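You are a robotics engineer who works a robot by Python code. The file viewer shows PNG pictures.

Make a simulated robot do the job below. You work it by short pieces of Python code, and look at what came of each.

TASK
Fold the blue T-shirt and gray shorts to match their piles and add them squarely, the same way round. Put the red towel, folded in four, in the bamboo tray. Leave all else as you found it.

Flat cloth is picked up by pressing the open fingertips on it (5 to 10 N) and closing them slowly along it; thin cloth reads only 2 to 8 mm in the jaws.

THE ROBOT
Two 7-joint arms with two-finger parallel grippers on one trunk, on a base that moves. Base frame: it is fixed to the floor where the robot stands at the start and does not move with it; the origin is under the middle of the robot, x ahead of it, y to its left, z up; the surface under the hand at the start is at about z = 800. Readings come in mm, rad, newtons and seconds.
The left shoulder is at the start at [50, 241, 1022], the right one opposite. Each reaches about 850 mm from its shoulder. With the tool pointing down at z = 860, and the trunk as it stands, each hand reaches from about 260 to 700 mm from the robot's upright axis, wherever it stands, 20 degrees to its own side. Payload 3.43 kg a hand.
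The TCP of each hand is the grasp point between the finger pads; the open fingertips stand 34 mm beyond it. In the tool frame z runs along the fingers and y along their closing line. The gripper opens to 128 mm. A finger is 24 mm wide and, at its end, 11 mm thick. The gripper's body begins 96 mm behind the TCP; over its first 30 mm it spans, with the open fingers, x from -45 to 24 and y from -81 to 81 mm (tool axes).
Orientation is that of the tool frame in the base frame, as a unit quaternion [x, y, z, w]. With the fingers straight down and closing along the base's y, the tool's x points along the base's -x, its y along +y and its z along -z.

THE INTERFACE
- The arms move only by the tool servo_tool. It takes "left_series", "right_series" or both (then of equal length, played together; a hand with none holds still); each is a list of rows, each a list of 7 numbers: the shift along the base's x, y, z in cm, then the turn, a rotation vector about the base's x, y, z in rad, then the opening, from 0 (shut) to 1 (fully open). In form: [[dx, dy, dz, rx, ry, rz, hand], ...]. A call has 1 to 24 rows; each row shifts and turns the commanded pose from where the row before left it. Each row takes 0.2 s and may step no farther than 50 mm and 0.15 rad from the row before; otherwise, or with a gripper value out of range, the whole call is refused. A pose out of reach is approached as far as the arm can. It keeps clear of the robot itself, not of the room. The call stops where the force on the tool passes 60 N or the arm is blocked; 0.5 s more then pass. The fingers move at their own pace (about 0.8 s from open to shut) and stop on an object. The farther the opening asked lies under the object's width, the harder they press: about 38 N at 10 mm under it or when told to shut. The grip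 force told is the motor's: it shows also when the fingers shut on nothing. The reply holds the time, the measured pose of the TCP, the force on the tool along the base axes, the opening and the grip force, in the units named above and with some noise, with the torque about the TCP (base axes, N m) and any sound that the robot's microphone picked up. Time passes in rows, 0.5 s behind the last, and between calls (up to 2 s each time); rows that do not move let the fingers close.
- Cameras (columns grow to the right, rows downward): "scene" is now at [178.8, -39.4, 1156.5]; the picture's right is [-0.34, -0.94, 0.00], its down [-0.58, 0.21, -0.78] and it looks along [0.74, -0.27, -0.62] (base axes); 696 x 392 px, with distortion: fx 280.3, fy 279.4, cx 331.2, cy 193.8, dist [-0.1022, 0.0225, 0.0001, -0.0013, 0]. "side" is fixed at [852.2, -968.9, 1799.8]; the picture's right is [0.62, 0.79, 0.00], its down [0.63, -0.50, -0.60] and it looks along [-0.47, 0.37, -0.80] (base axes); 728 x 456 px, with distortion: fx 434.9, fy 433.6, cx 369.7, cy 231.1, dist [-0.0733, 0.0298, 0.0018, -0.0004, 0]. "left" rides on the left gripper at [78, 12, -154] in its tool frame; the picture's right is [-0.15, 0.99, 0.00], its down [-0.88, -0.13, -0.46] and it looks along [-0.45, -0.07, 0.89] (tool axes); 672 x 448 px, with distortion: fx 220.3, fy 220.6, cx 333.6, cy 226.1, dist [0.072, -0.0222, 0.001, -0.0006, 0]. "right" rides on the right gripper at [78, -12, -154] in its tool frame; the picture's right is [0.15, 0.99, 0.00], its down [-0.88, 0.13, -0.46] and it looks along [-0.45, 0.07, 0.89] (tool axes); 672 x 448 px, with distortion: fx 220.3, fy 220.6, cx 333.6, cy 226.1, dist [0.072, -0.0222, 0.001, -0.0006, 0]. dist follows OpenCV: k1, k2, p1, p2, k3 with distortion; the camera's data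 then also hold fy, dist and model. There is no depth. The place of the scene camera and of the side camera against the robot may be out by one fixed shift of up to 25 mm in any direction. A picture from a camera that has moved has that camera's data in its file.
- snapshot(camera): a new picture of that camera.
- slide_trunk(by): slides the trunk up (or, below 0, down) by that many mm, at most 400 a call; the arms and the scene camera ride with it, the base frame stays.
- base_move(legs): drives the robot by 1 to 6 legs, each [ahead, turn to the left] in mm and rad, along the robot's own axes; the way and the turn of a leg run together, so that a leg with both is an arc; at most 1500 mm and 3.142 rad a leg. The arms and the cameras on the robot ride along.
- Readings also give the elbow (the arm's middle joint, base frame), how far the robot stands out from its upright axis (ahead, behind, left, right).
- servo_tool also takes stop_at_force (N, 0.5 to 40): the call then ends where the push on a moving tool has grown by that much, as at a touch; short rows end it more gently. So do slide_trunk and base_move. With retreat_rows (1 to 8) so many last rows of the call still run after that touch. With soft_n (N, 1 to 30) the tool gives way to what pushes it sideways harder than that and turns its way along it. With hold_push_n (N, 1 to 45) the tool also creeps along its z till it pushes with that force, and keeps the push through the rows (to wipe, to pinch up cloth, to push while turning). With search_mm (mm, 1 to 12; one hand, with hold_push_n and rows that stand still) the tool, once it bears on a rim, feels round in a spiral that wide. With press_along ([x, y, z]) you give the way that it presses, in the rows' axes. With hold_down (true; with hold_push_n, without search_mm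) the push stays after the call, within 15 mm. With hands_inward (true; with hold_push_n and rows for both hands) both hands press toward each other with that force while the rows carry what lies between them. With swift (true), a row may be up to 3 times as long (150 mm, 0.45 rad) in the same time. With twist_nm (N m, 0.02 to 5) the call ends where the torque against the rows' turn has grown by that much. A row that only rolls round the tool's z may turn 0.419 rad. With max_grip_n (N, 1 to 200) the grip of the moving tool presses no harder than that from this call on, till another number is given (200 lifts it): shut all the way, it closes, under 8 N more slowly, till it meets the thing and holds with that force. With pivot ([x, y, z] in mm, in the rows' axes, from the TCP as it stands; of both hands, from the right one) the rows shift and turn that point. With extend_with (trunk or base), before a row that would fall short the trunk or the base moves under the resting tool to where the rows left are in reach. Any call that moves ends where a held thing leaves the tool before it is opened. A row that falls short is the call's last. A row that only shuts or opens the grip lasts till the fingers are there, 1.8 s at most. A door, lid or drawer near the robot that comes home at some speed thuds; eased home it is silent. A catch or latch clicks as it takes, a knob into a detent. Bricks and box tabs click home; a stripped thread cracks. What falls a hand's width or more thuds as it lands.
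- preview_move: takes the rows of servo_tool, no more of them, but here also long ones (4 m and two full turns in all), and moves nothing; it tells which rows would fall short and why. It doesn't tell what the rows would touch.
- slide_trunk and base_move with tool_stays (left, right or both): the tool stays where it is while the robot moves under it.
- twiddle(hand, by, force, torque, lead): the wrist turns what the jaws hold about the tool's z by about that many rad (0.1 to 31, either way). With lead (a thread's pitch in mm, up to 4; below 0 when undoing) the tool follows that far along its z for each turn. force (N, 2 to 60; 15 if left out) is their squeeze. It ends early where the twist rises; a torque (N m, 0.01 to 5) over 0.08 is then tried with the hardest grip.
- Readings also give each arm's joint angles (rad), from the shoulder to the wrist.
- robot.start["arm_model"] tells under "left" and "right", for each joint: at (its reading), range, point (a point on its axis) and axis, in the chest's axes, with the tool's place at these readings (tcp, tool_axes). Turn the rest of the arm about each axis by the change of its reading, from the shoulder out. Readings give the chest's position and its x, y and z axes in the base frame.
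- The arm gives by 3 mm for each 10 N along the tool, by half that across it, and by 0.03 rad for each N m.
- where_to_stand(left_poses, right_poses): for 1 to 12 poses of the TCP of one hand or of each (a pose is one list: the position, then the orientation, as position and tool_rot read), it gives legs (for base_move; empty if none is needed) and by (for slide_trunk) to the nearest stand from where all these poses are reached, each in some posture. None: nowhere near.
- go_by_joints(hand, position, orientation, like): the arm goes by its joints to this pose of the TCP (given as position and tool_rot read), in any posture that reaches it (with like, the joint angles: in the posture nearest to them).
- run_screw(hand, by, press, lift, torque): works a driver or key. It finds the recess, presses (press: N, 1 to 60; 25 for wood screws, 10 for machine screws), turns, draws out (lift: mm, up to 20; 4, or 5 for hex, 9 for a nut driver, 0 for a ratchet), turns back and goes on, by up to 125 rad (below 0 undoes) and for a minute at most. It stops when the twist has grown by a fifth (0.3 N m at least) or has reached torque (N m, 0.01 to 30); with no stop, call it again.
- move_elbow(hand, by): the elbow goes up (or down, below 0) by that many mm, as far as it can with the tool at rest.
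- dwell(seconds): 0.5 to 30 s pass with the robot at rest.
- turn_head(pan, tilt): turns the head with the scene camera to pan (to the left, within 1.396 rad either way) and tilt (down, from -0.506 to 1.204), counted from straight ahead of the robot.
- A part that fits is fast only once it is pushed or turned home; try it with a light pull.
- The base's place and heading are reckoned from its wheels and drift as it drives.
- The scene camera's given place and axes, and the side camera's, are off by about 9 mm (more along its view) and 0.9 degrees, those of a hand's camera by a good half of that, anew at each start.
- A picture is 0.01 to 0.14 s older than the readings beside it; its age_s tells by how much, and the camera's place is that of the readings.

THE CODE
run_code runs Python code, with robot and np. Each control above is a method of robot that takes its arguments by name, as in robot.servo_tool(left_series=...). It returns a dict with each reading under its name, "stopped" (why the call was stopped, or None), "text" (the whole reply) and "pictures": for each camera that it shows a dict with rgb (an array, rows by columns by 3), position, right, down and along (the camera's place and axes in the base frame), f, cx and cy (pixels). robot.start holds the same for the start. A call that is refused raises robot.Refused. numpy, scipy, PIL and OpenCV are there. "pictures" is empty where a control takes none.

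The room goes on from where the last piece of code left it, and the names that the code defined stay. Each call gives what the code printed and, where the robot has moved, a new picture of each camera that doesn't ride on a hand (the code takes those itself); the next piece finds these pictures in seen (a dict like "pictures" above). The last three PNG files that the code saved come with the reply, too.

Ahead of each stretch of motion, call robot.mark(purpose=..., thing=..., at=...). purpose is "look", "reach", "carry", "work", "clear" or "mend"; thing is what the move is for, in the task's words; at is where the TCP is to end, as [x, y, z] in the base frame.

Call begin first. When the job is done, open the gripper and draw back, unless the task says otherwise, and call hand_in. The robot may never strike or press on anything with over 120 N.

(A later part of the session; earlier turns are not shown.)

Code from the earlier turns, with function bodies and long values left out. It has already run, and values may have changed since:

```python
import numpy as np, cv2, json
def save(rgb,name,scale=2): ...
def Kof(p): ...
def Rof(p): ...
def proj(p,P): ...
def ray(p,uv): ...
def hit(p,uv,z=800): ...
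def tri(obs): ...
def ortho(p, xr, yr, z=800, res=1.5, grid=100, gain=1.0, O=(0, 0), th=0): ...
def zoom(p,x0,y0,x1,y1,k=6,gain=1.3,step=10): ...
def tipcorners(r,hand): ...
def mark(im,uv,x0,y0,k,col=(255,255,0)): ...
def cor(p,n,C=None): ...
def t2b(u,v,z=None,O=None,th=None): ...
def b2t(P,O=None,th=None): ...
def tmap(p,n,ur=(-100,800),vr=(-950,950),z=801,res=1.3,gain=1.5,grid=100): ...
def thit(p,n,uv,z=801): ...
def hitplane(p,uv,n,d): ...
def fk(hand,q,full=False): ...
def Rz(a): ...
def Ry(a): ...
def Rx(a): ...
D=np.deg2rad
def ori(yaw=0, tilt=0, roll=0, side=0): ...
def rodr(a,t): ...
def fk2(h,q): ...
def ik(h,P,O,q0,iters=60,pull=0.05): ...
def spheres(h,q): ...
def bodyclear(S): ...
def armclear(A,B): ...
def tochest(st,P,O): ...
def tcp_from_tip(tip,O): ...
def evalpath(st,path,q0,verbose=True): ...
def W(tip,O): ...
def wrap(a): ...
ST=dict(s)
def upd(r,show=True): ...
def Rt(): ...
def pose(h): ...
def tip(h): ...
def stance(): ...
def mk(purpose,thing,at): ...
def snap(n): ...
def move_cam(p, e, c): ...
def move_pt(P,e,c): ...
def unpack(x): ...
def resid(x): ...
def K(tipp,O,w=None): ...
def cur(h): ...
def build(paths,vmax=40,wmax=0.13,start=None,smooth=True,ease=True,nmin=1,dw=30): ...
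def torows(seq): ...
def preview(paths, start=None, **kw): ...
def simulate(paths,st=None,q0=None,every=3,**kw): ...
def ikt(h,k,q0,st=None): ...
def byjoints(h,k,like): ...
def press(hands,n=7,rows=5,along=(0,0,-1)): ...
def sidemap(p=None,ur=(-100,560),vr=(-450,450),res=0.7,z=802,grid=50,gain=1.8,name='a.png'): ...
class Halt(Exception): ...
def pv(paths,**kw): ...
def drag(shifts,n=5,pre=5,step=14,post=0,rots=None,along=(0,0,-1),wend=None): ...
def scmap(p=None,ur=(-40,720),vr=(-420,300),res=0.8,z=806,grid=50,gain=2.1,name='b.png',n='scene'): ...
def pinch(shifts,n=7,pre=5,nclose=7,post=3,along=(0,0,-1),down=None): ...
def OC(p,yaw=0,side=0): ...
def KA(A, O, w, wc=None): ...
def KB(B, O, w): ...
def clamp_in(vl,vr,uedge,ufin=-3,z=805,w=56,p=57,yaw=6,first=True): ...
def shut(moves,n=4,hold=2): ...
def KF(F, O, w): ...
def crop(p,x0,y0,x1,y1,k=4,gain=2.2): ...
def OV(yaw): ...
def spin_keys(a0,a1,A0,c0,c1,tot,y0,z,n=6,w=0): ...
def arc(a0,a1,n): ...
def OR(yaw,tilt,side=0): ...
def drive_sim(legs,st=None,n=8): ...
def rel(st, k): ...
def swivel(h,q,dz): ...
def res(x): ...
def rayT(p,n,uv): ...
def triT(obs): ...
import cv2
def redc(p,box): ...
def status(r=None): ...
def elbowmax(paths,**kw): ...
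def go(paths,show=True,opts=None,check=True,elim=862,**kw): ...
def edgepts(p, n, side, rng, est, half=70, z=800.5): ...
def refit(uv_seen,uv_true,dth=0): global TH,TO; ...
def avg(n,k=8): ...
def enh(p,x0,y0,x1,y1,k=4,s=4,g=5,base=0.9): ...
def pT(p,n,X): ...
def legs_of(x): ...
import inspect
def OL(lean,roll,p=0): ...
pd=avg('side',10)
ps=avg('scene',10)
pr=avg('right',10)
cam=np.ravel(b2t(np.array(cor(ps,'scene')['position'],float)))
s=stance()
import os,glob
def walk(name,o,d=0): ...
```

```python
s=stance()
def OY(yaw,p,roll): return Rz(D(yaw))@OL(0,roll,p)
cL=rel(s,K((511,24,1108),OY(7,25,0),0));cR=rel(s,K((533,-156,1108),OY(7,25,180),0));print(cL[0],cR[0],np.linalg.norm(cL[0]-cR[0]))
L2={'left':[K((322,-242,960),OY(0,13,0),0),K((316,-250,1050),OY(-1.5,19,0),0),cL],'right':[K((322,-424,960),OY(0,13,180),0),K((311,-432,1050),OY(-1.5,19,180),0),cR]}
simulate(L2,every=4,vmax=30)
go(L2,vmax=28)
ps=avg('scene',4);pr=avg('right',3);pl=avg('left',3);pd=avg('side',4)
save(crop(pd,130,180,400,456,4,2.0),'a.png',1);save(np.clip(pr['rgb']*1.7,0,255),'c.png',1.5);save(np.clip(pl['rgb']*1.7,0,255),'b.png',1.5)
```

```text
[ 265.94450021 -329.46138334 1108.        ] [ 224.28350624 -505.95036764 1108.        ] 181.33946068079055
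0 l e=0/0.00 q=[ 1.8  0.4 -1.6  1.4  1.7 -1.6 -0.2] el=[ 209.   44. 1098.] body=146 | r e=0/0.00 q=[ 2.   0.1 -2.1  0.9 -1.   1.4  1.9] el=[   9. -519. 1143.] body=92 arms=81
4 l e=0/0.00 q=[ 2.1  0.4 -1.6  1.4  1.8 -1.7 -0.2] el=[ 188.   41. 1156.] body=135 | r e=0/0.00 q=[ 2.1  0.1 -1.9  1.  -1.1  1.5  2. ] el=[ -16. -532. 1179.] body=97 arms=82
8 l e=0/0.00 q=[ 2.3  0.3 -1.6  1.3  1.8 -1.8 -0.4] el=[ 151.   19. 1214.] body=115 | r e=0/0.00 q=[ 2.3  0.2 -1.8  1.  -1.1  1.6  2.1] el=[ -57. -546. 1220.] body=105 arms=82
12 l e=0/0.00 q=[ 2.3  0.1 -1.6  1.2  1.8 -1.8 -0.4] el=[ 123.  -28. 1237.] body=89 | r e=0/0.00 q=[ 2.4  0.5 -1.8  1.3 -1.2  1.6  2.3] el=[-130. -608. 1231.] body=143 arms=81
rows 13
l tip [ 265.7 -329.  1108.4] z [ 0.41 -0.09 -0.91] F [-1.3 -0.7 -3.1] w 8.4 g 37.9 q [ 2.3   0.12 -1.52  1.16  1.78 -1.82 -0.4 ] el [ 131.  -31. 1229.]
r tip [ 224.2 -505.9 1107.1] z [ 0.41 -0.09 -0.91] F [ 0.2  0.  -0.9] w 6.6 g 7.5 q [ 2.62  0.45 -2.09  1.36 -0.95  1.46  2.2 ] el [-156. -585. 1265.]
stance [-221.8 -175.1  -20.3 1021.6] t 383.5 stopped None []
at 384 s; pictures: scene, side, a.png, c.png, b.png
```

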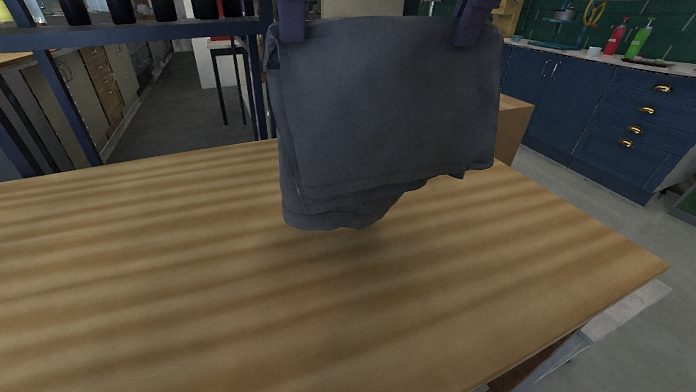

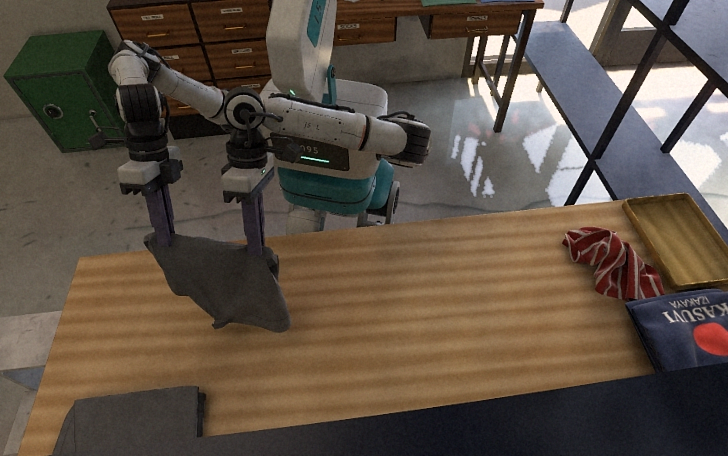

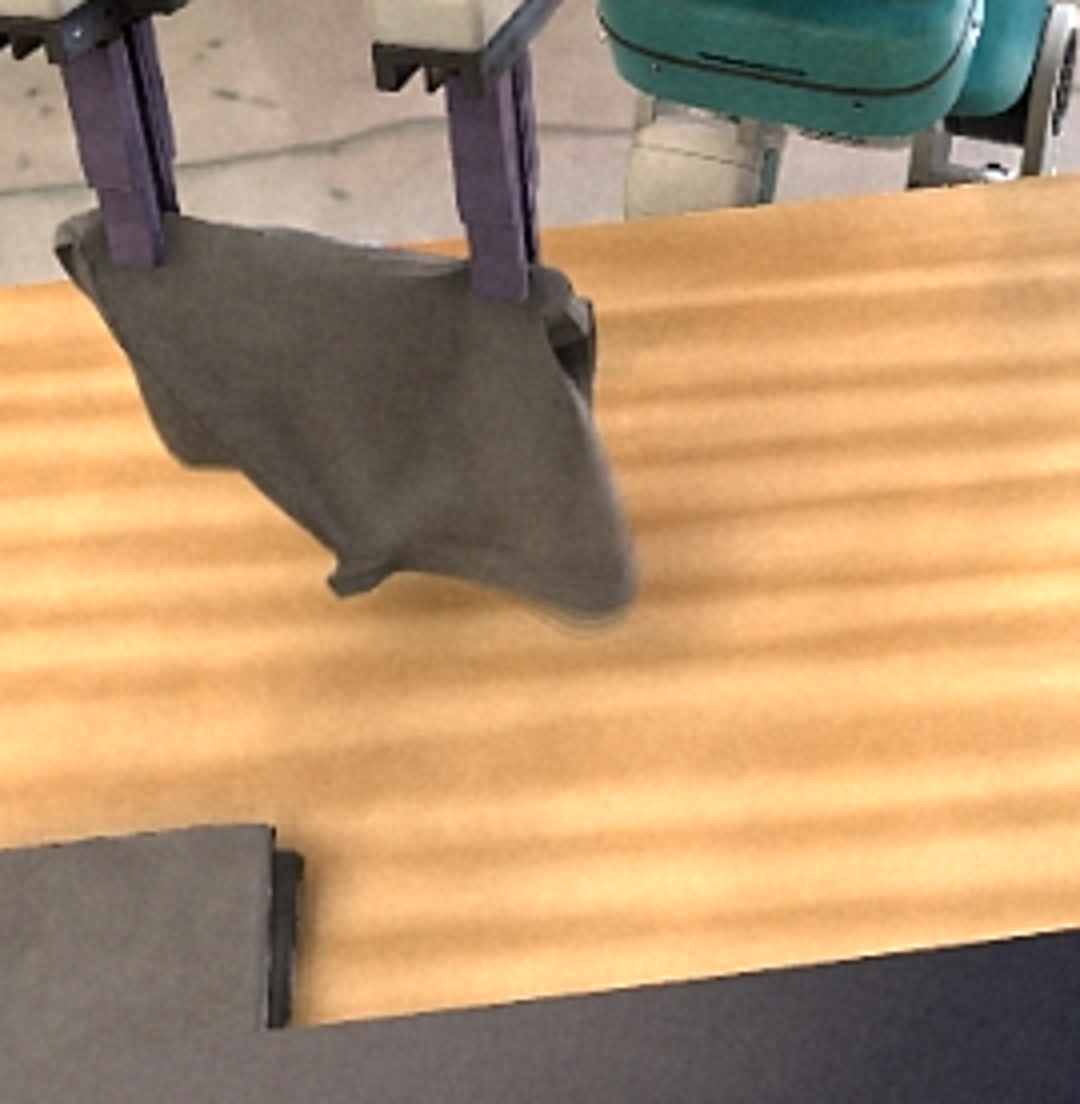

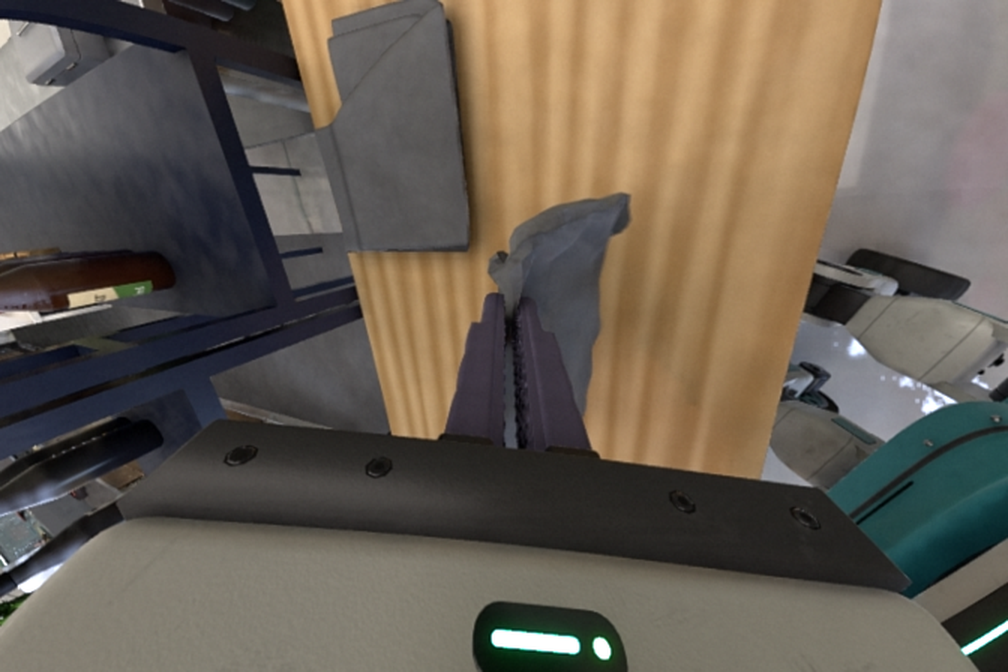

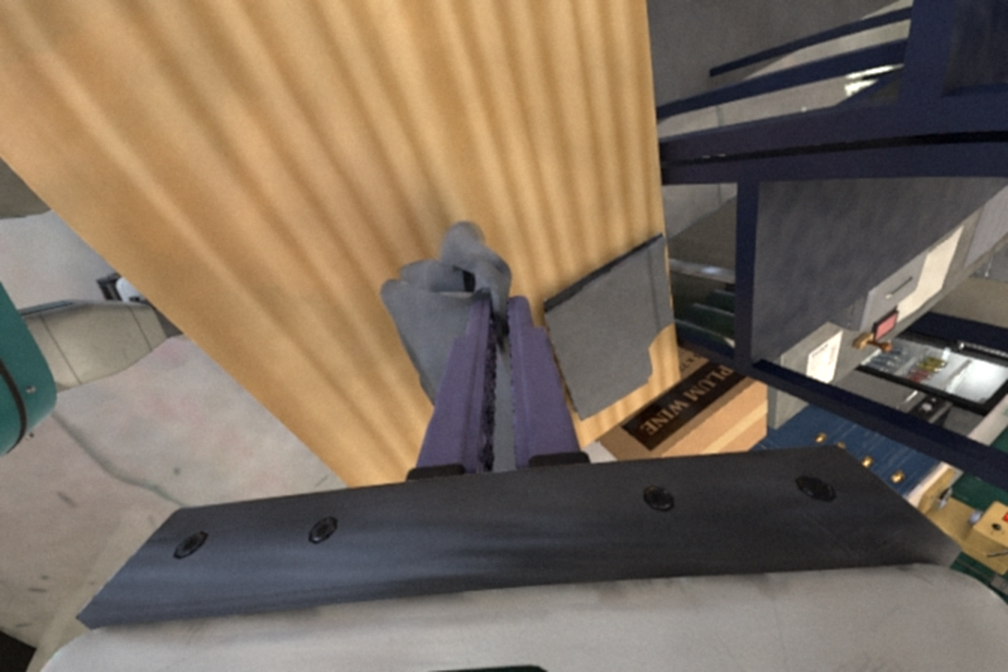

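```python
ps=avg('scene',6);pr=avg('right',6);pl=avg('left',6);pd=avg('side',6)
s=stance()
def rob(X): return ((np.atleast_2d(X)[:,:2]-s[:2])@Rz(D(s[2]))[:2,:2]).round().tolist()
for z in (0,100,200): print(z,'wheel',rob(thit(pr,'right',np.array([(848,262),(862,250),(968,282),(960,300)])/1.5,z=z)))
for z in (250,350,450): print(z,'knee',rob(thit(pr,'right',np.array([(815,262),(803,310),(870,280)])/1.5,z=z)))
save(crop(pr,500,140,672,330,5,2.0),'a.png',1)
save(tmap(pr,'right',(340,740),(-880,-460),z=826,res=0.45,gain=1.8,grid=25),'b.png',1)
save(crop(ps,255,0,520,250,4,2.8),'c.png',1)
print('waist fold corner',triT([(ps,'scene',(290,226)),(pd,'side',(287,331))]))
print('waist side corner',triT([(ps,'scene',(405,191)),(pd,'side',(214,327))]))
print('waist low',triT([(ps,'scene',(355,229)),(pd,'side',(250,326))]))
print('hem outer',triT([(ps,'scene',(493,166)),(pd,'side',(176,294)),(pr,'right',(628/1.5,196/1.5))]))
```

```text
0 wheel [[-8.0, -184.0], [-16.0, -220.0], [-244.0, -220.0], [-260.0, -176.0]]
100 wheel [[30.0, -188.0], [23.0, -222.0], [-188.0, -221.0], [-202.0, -181.0]]
200 wheel [[68.0, -193.0], [61.0, -223.0], [-132.0, -223.0], [-145.0, -186.0]]
250 knee [[138.0, -176.0], [95.0, -70.0], [32.0, -173.0]]
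350 knee [[171.0, -182.0], [132.0, -87.0], [75.0, -180.0]]
450 knee [[204.0, -188.0], [170.0, -103.0], [118.0, -186.0]]
waist fold corner (array([ 302.5, -318.1,  821.2]), [2.7, 2.7])
waist side corner (array([ 280.8, -498.4,  858.3]), [15.3, 15.3])
waist low (array([ 271.4, -415.9,  809.1]), [4.0, 4.0])
hem outer (array([ 197.1, -570.9,  928.1]), [27.2, 31.4, 17.4])
at 387 s; pictures: a.png, b.png, c.png
```

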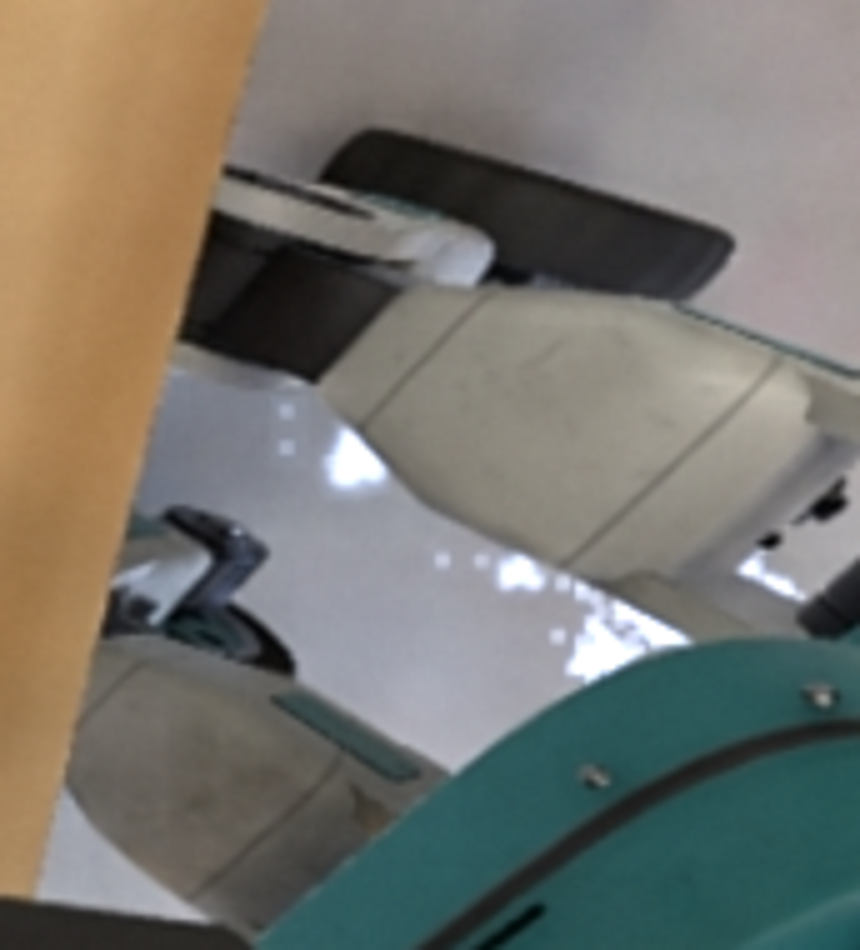

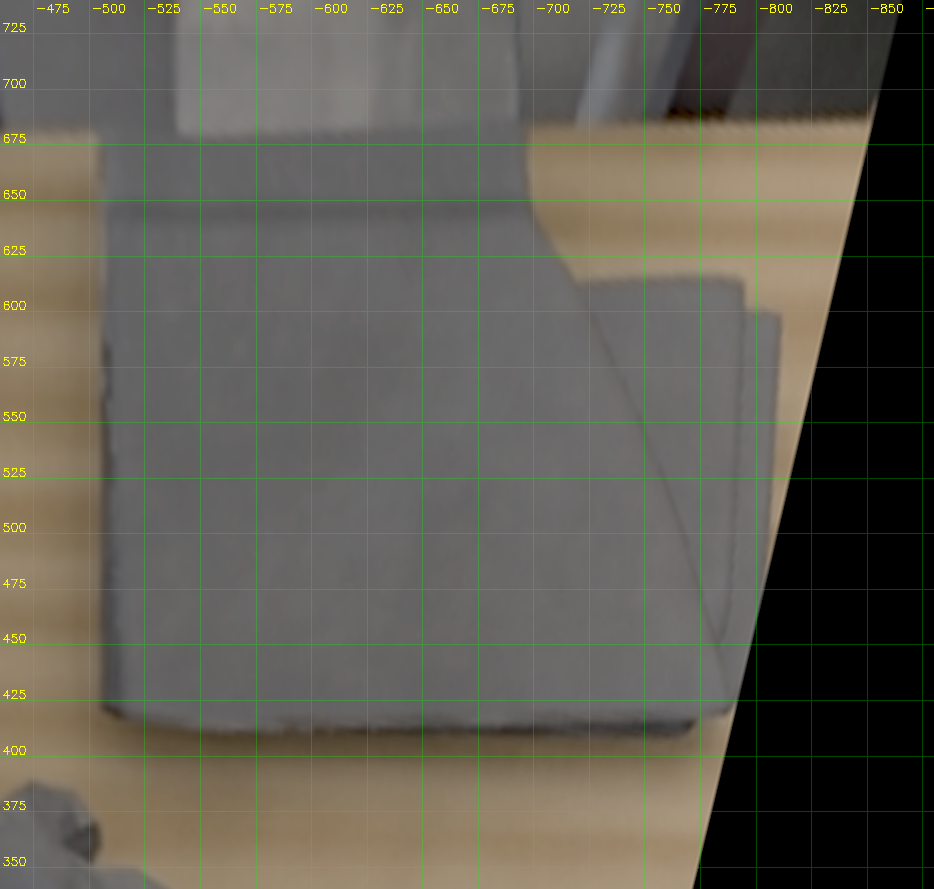

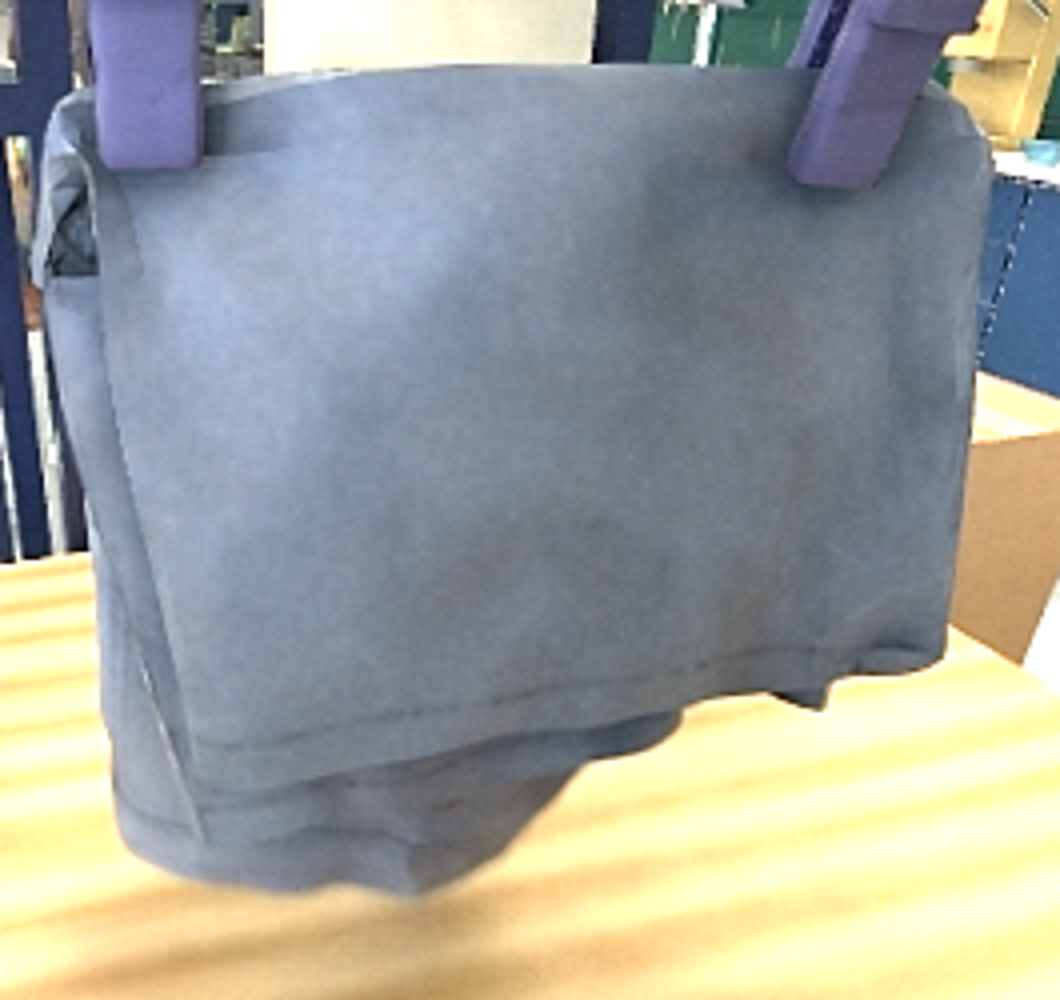

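```python
ps=avg('scene',6);pr=avg('right',6);pl=avg('left',6);pd=avg('side',6)
def overlay(p,n,pts,x0,y0,x1,y1,k,gain):
    im=crop(p,x0,y0,x1,y1,k,gain).copy()
    for i,X in enumerate(pts):
        uv=pT(p,n,X);c=(int((uv[0]-x0+.5)*k),int((uv[1]-y0+.5)*k));cv2.circle(im,c,4,(255,0,0),1);cv2.putText(im,str(i),(c[0]+4,c[1]-4),0,0.45,(255,255,0),1)
    return im
def grid_on(im,x0,y0,k,step=10):
    H,W=im.shape[:2]
    for x in range((x0//step+1)*step,x0+W//k,step):
        X=int((x-x0+.5)*k);cv2.line(im,(X,0),(X,8),(255,255,0),1)
        if x%(2*step)==0: cv2.putText(im,str(x),(X-12,20),0,0.4,(255,255,0),1)
    for y in range((y0//step+1)*step,y0+H//k,step):
        Y=int((y-y0+.5)*k);cv2.line(im,(0,Y),(8,Y),(255,255,0),1)
        if y%(2*step)==0: cv2.putText(im,str(y),(10,Y+4),0,0.4,(255,255,0),1)
    return im
def view(p,n,box,k,gain=2.2,pts=(),name='a.png'):
    save(grid_on(overlay(p,n,pts,*box,k,gain),box[0],box[1],k),name,1)
T=[tip('left'),tip('right')]
view(pd,'side',(135,220,305,345),7,2.2,T,'a.png');view(pl,'left',(240,130,380,260),7,2.2,T,'b.png');view(pr,'right',(300,110,440,260),7,2.4,T,'c.png')
```

```text
at 387 s; pictures: a.png, b.png, c.png
```

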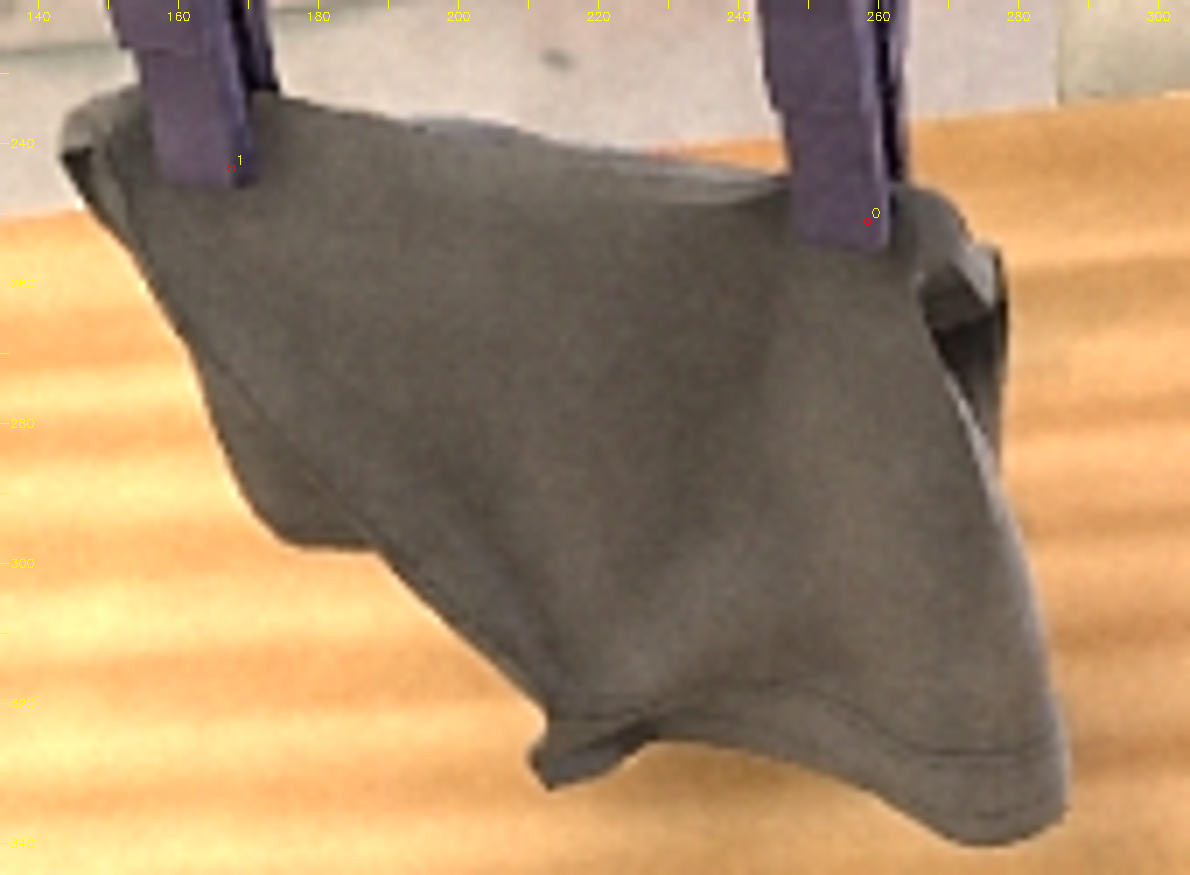

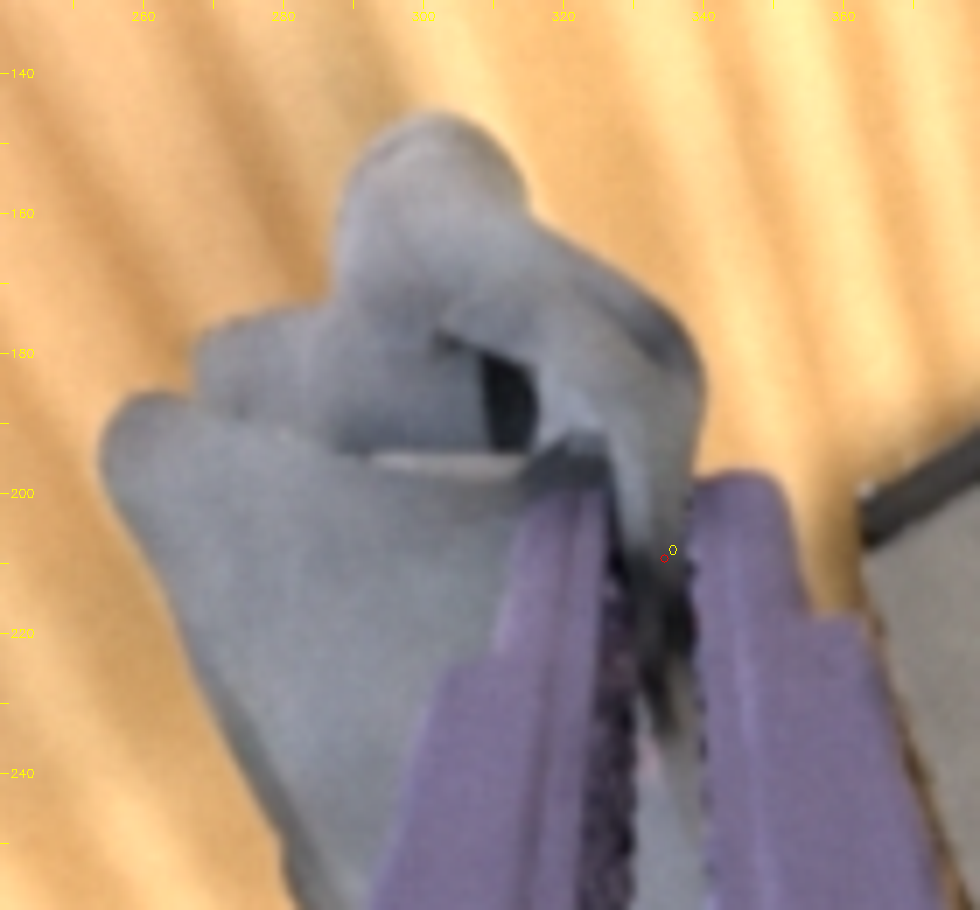

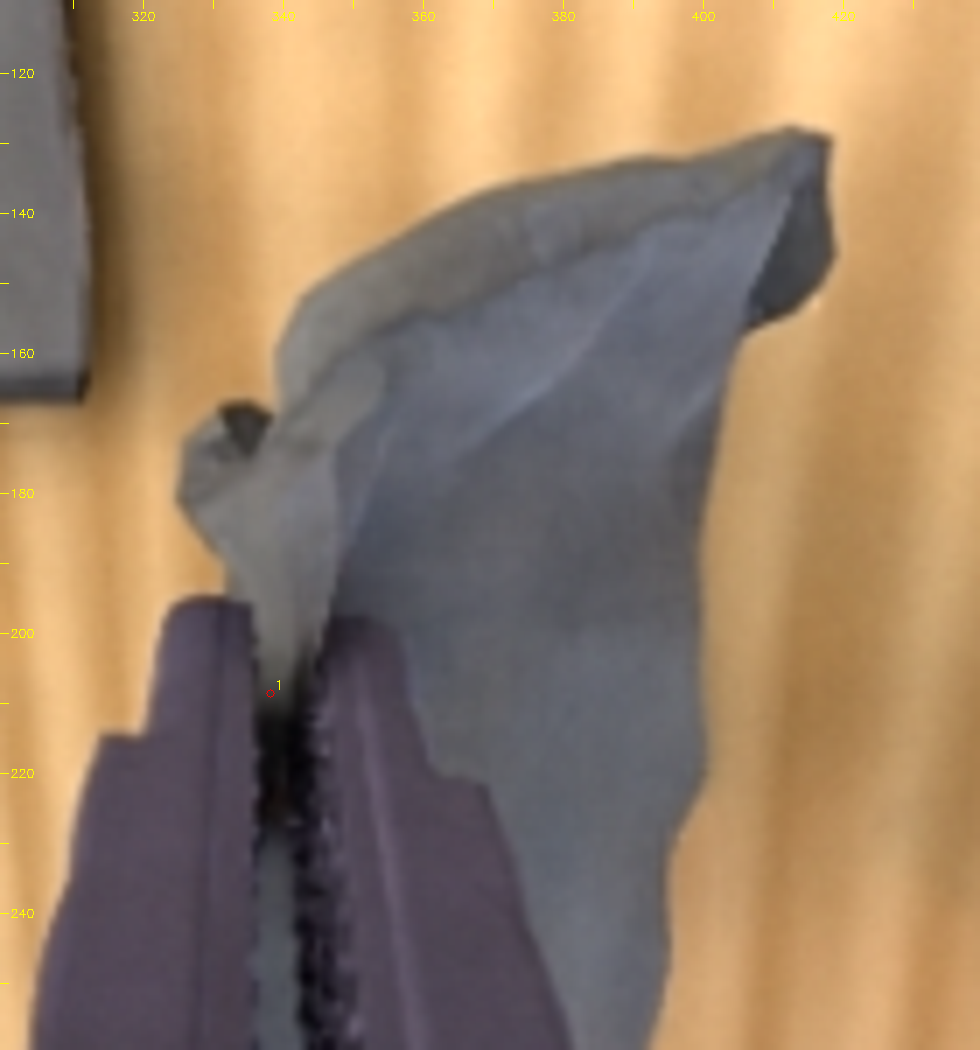

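```python
view(ps,'scene',(255,0,520,250),4,2.8,T,'a.png')
for sp in [(287,335),(278,340)]:
  for cp in [(284,218),(300,227),(325,229)]: print(sp,cp,triT([(pd,'side',sp),(ps,'scene',cp)]))
print('hook',triT([(pd,'side',(213,331)),(pr,'right',(333,168))]))
print('crotch',triT([(pd,'side',(277,257)),(pl,'left',(302,150)),(ps,'scene',(265,60))]))
print('hem outer',triT([(ps,'scene',(493,166)),(pr,'right',(418,130))]))
print('hem inner',triT([(ps,'scene',(305,196)),(pl,'left',(257,190))]))
from scipy.optimize import least_squares
def plan(legsf,x0,goal):
    f=lambda x:(lambda e:[e[0]-goal[0],e[1]-goal[1],(np.degrees(e[2])-goal[2])*10])(drive_sim(legsf(x))[-1])
    x=least_squares(f,x0).x;L=legsf(x);tr=drive_sim(L,n=4);tr[:,2]=np.degrees(tr[:,2]);print(np.round([[a,np.degrees(t)] for a,t in L]).tolist());print(tr.round().tolist());return [[float(a),float(t)] for a,t in L]
LG=plan(lambda x:[[-200,D(-35)],[0,D(x[0])],[x[1],0],[230,D(x[2])]],[-25,350,70],(-215,-550,-5))
LG2=plan(lambda x:[[-230,D(x[0])],[x[1],0],[0,D(x[2])],[230,0]],[80,-300,-60],(-215,-550,-5))
```

```text
(287, 335) (284, 218) (array([ 316.6, -314.4,  829.4]), [5.3, 5.3])
(287, 335) (300, 227) (array([ 306.5, -328. ,  809.3]), [5.1, 5.1])
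(287, 335) (325, 229) (array([ 296.9, -349.4,  799.2]), [25.1, 25.1])
(278, 340) (284, 218) (array([ 324.9, -325.8,  824.3]), [15.7, 15.7])
(278, 340) (300, 227) (array([ 315. , -340.1,  802.8]), [5.3, 5.3])
(278, 340) (325, 229) (array([ 305.8, -362.7,  790.8]), [15.1, 15.1])
hook (array([ 322.7, -493.3,  891.3]), [21.0, 21.0])
crotch (array([ 266.4, -292.2, 1082. ]), [6.2, 13.6, 7.4])
hem outer (array([ 176.7, -566.1,  960. ]), [1.8, 1.8])
hem inner (array([ 217.1, -324.9,  940.4]), [2.6, 2.6])
[[-200.0, -35.0], [0.0, -32.0], [344.0, 0.0], [230.0, 82.0]]
[[-222.0, -175.0, -20.0], [-267.0, -154.0, -29.0], [-309.0, -127.0, -38.0], [-346.0, -93.0, -47.0], [-377.0, -55.0, -55.0], [-377.0, -55.0, -63.0], [-377.0, -55.0, -71.0], [-377.0, -55.0, -79.0], [-377.0, -55.0, -87.0], [-373.0, -140.0, -87.0], [-369.0, -226.0, -87.0], [-365.0, -312.0, -87.0], [-361.0, -398.0, -87.0], [-348.0, -454.0, -67.0], [-317.0, -501.0, -46.0], [-270.0, -535.0, -26.0], [-215.0, -550.0, -5.0]]
[[-230.0, 100.0], [-259.0, 0.0], [0.0, -85.0], [230.0, 0.0]]
[[-222.0, -175.0, -20.0], [-278.0, -167.0, 5.0], [-333.0, -184.0, 30.0], [-375.0, -223.0, 55.0], [-397.0, -275.0, 80.0], [-409.0, -339.0, 80.0], [-421.0, -403.0, 80.0], [-432.0, -466.0, 80.0], [-444.0, -530.0, 80.0], [-444.0, -530.0, 58.0], [-444.0, -530.0, 37.0], [-444.0, -530.0, 16.0], [-444.0, -530.0, -5.0], [-387.0, -535.0, -5.0], [-330.0, -540.0, -5.0], [-272.0, -545.0, -5.0], [-215.0, -550.0, -5.0]]
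at 387 s; pictures: a.png
```

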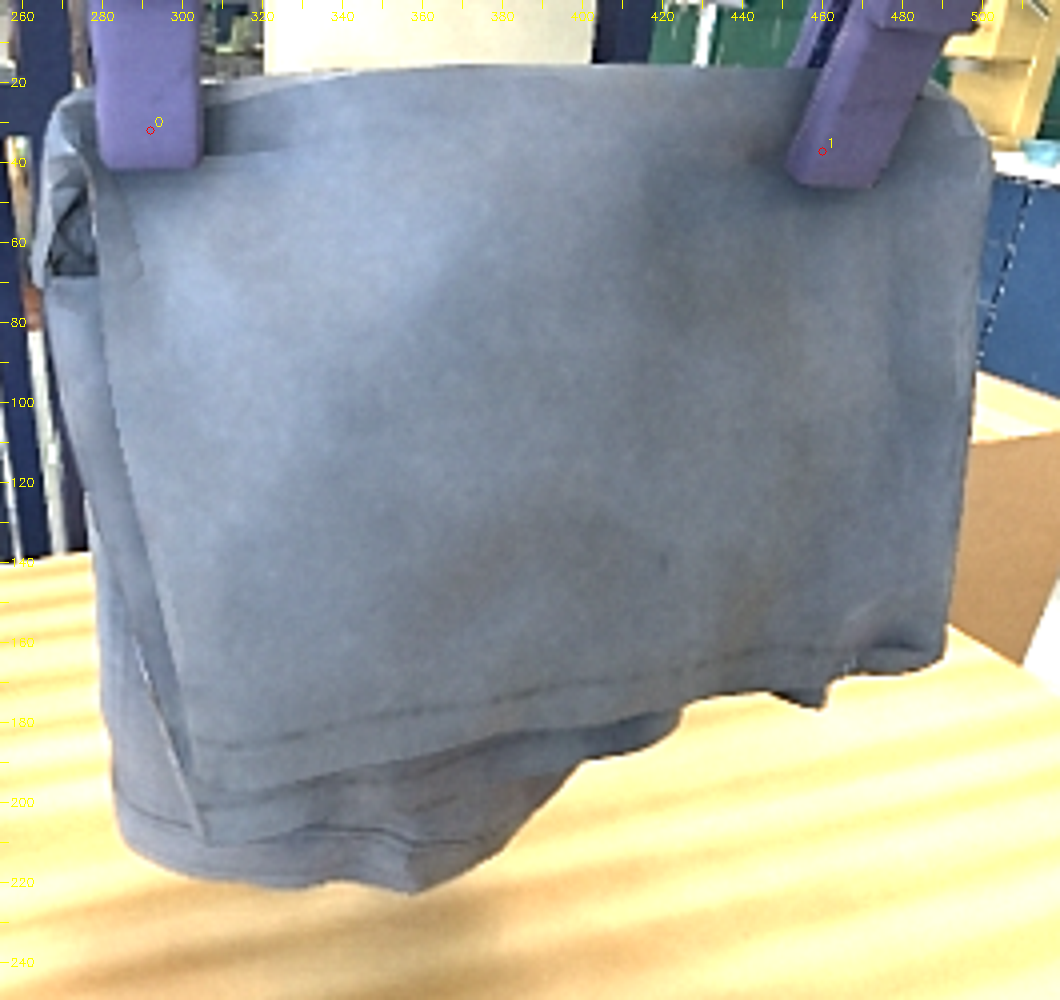

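```python
LG=plan(lambda x:[[-200,D(x[0])],[x[1],0],[250,D(x[2])]],[-65,350,80],(-203,-550,-5))
mk('carry','gray shorts',(300,-555,1210))
upd(robot.slide_trunk(by=70),False)
r=robot.base_move(legs=LG);upd(r)
robot.dwell(seconds=1.0)
ps=avg('scene',4);pr=avg('right',4);pl=avg('left',4);pd=avg('side',4)
save(np.clip(pr['rgb']*1.7,0,255),'c.png',1.5);save(np.clip(pl['rgb']*1.7,0,255),'b.png',1.5)
for n_,p_ in(('right',pr),('left',pl),('scene',ps),('side',pd)):
    for sd_,rng,est in(('far',(-850,-250),700),('near',(-850,-200),0),('right',(40,660),-900)):
        try:
            E=edgepts(p_,n_,sd_,rng,est,50)
            if len(E)>2: print(n_,sd_,E.round().tolist())
        except Exception as e: print(n_,sd_,e)
```

```text
[[-200.0, -74.0], [361.0, 0.0], [250.0, 89.0]]
[[-222.0, -175.0, -20.0], [-265.0, -151.0, -39.0], [-298.0, -114.0, -57.0], [-318.0, -68.0, -76.0], [-323.0, -18.0, -94.0], [-329.0, -108.0, -94.0], [-336.0, -198.0, -94.0], [-343.0, -288.0, -94.0], [-349.0, -378.0, -94.0], [-342.0, -440.0, -72.0], [-311.0, -494.0, -50.0], [-263.0, -533.0, -27.0], [-203.0, -550.0, -5.0]]
l tip [ 312.  -576.4 1178.1] z [ 0.42  0.01 -0.91] F [-1.2 -0.7 -2.5] w 8.0 g 38.1 q [ 2.3   0.12 -1.52  1.16  1.79 -1.81 -0.4 ] el [ 109. -319. 1299.]
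r tip [ 313.6 -757.9 1177.1] z [ 0.42  0.01 -0.91] F [-0.6  0.6 -1.4] w 6.3 g 6.4 q [ 2.62  0.44 -2.09  1.35 -0.95  1.46  2.2 ] el [ -36. -924. 1335.]
stance [-197.9 -543.1   -6.6 1091.4] t 397.5 stopped None []
right far [[721.0, -850.0], [720.0, -795.0], [720.0, -741.0], [719.0, -468.0], [719.0, -414.0], [718.0, -359.0], [718.0, -305.0], [719.0, -250.0]]
right near [[15.0, -850.0], [14.0, -791.0], [15.0, -732.0], [16.0, -673.0], [14.0, -614.0], [14.0, -555.0], [16.0, -495.0], [21.0, -436.0]]
right right [[40.0, -899.0], [96.0, -899.0], [153.0, -899.0], [209.0, -899.0], [265.0, -899.0], [322.0, -899.0], [378.0, -900.0], [435.0, -900.0], [491.0, -901.0], [547.0, -900.0], [604.0, -899.0], [660.0, -899.0]]
left far [[724.0, -850.0], [719.0, -795.0], [720.0, -741.0], [719.0, -468.0], [718.0, -414.0], [719.0, -359.0]]
left near [[13.0, -850.0], [13.0, -791.0], [14.0, -732.0], [13.0, -673.0], [13.0, -614.0], [14.0, -555.0], [14.0, -495.0]]
left right [[40.0, -897.0], [96.0, -898.0], [153.0, -898.0], [209.0, -898.0], [265.0, -898.0], [604.0, -902.0], [660.0, -902.0]]
scene far [[714.0, -468.0], [710.0, -414.0], [712.0, -359.0], [712.0, -305.0], [712.0, -250.0]]
scene right [[96.0, -897.0], [153.0, -897.0], [209.0, -896.0], [265.0, -896.0], [322.0, -945.0], [491.0, -895.0], [547.0, -898.0]]
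side near [[-1.0, -732.0], [-1.0, -673.0], [-2.0, -614.0], [-1.0, -555.0], [-1.0, -495.0], [-1.0, -436.0], [-0.0, -377.0], [2.0, -318.0], [0.0, -259.0], [-1.0, -200.0]]
side right [[265.0, -904.0], [322.0, -899.0], [378.0, -901.0], [435.0, -901.0]]
at 400 s; pictures: scene, side, c.png, b.png
```

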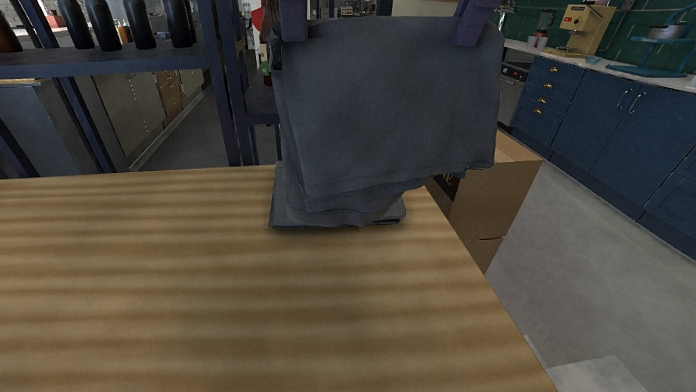

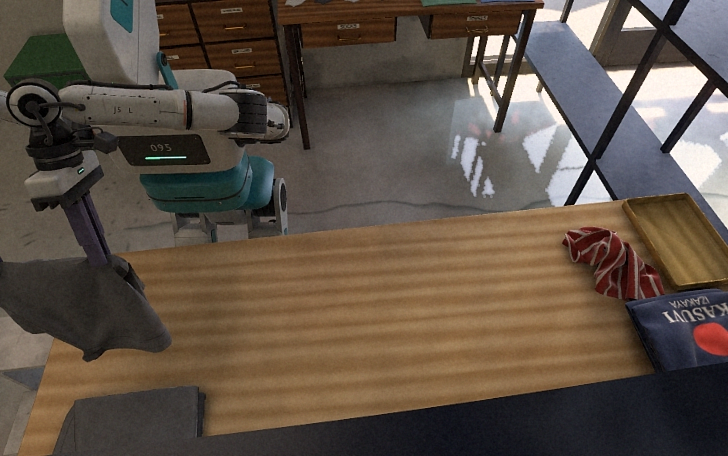

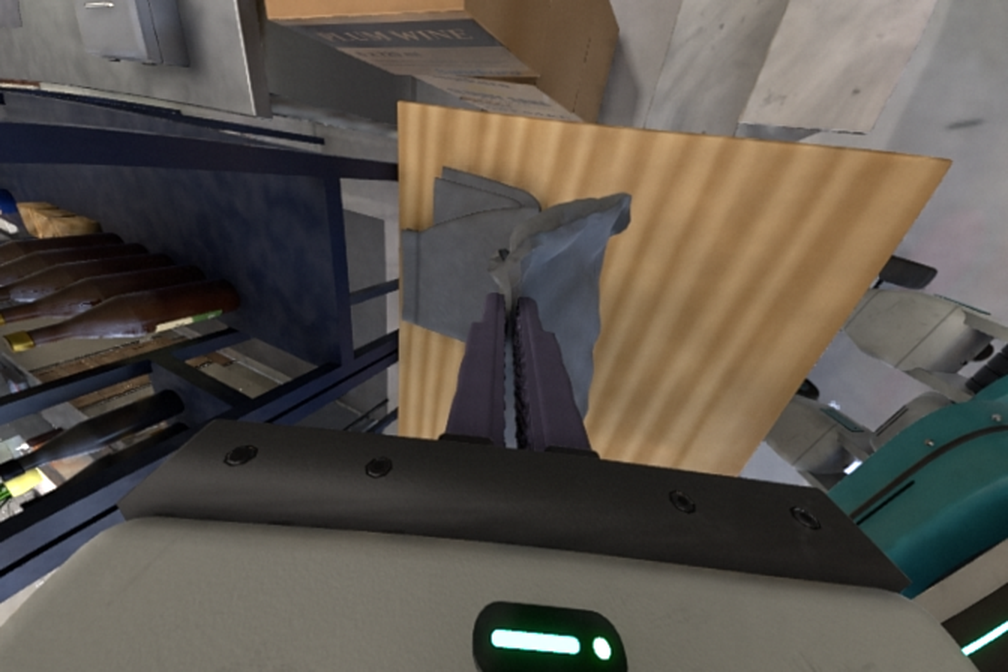

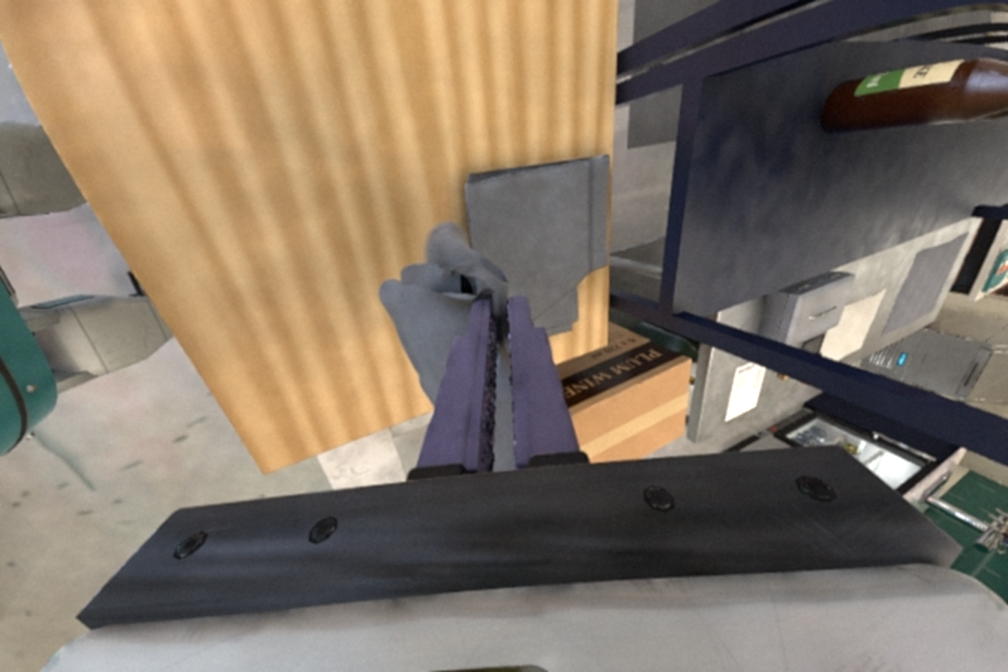

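```python
refit((16,-899),(0,-900),0);status()
ps=avg('scene',6);pr=avg('right',8);pl=avg('left',8);pd=avg('side',6)
a=tmap(pl,'left',(360,740),(-860,-460),z=826,res=0.6,gain=1.6,grid=25);b=tmap(pr,'right',(360,740),(-860,-460),z=826,res=0.6,gain=1.9,grid=25)
save(np.hstack([a,b]),'a.png',1)
print('waist right corner',triT([(pl,'left',(608/1.5,266/1.5)),(pr,'right',(403/1.5,230/1.5))]))
print('waist left corner',triT([(pl,'left',(608/1.5,156/1.5)),(pr,'right',(403/1.5,319/1.5))]))
print('near left top',triT([(pl,'left',(467/1.5,184/1.5)),(pd,'side',(197.5,386.5))]))
print('rack shelf corners',triT([(pl,'left',(672/1.5,314/1.5)),(pr,'right',(336/1.5,178/1.5))]),triT([(pl,'left',(700/1.5,80/1.5)),(pr,'right',(350/1.5,366/1.5))]))
T=[tip('left'),tip('right')]
view(pd,'side',(0,230,220,456),5,2.2,T,'b.png');view(ps,'scene',(255,0,520,250),4,2.8,T,'c.png')
```

```text
l tip [ 296.  -577.4 1178.1] z [ 0.42  0.01 -0.91] F [-1.2 -0.7 -2.5] w 8.0 g 38.1 q [ 2.3   0.12 -1.52  1.16  1.79 -1.81 -0.4 ] el [  93. -320. 1299.]
r tip [ 297.6 -758.9 1177.1] z [ 0.42  0.01 -0.91] F [-0.6  0.6 -1.4] w 6.3 g 6.4 q [ 2.62  0.44 -2.09  1.35 -0.95  1.46  2.2 ] el [ -52. -925. 1335.]
stance [-213.9 -544.1   -6.6 1091.4] t 397.5 stopped None []
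waist right corner (array([ 671.2, -698.7,  830.2]), [2.9, 2.9])
waist left corner (array([ 671.8, -510.3,  824.6]), [0.9, 0.9])
near left top (array([ 412.3, -518.2,  827. ]), [1.3, 1.3])
rack shelf corners (array([ 709.8, -775.7,  944.5]), [8.9, 8.9]) (array([ 699.3, -441.5,  952.6]), [6.6, 6.6])
at 400 s; pictures: a.png, b.png, c.png
```

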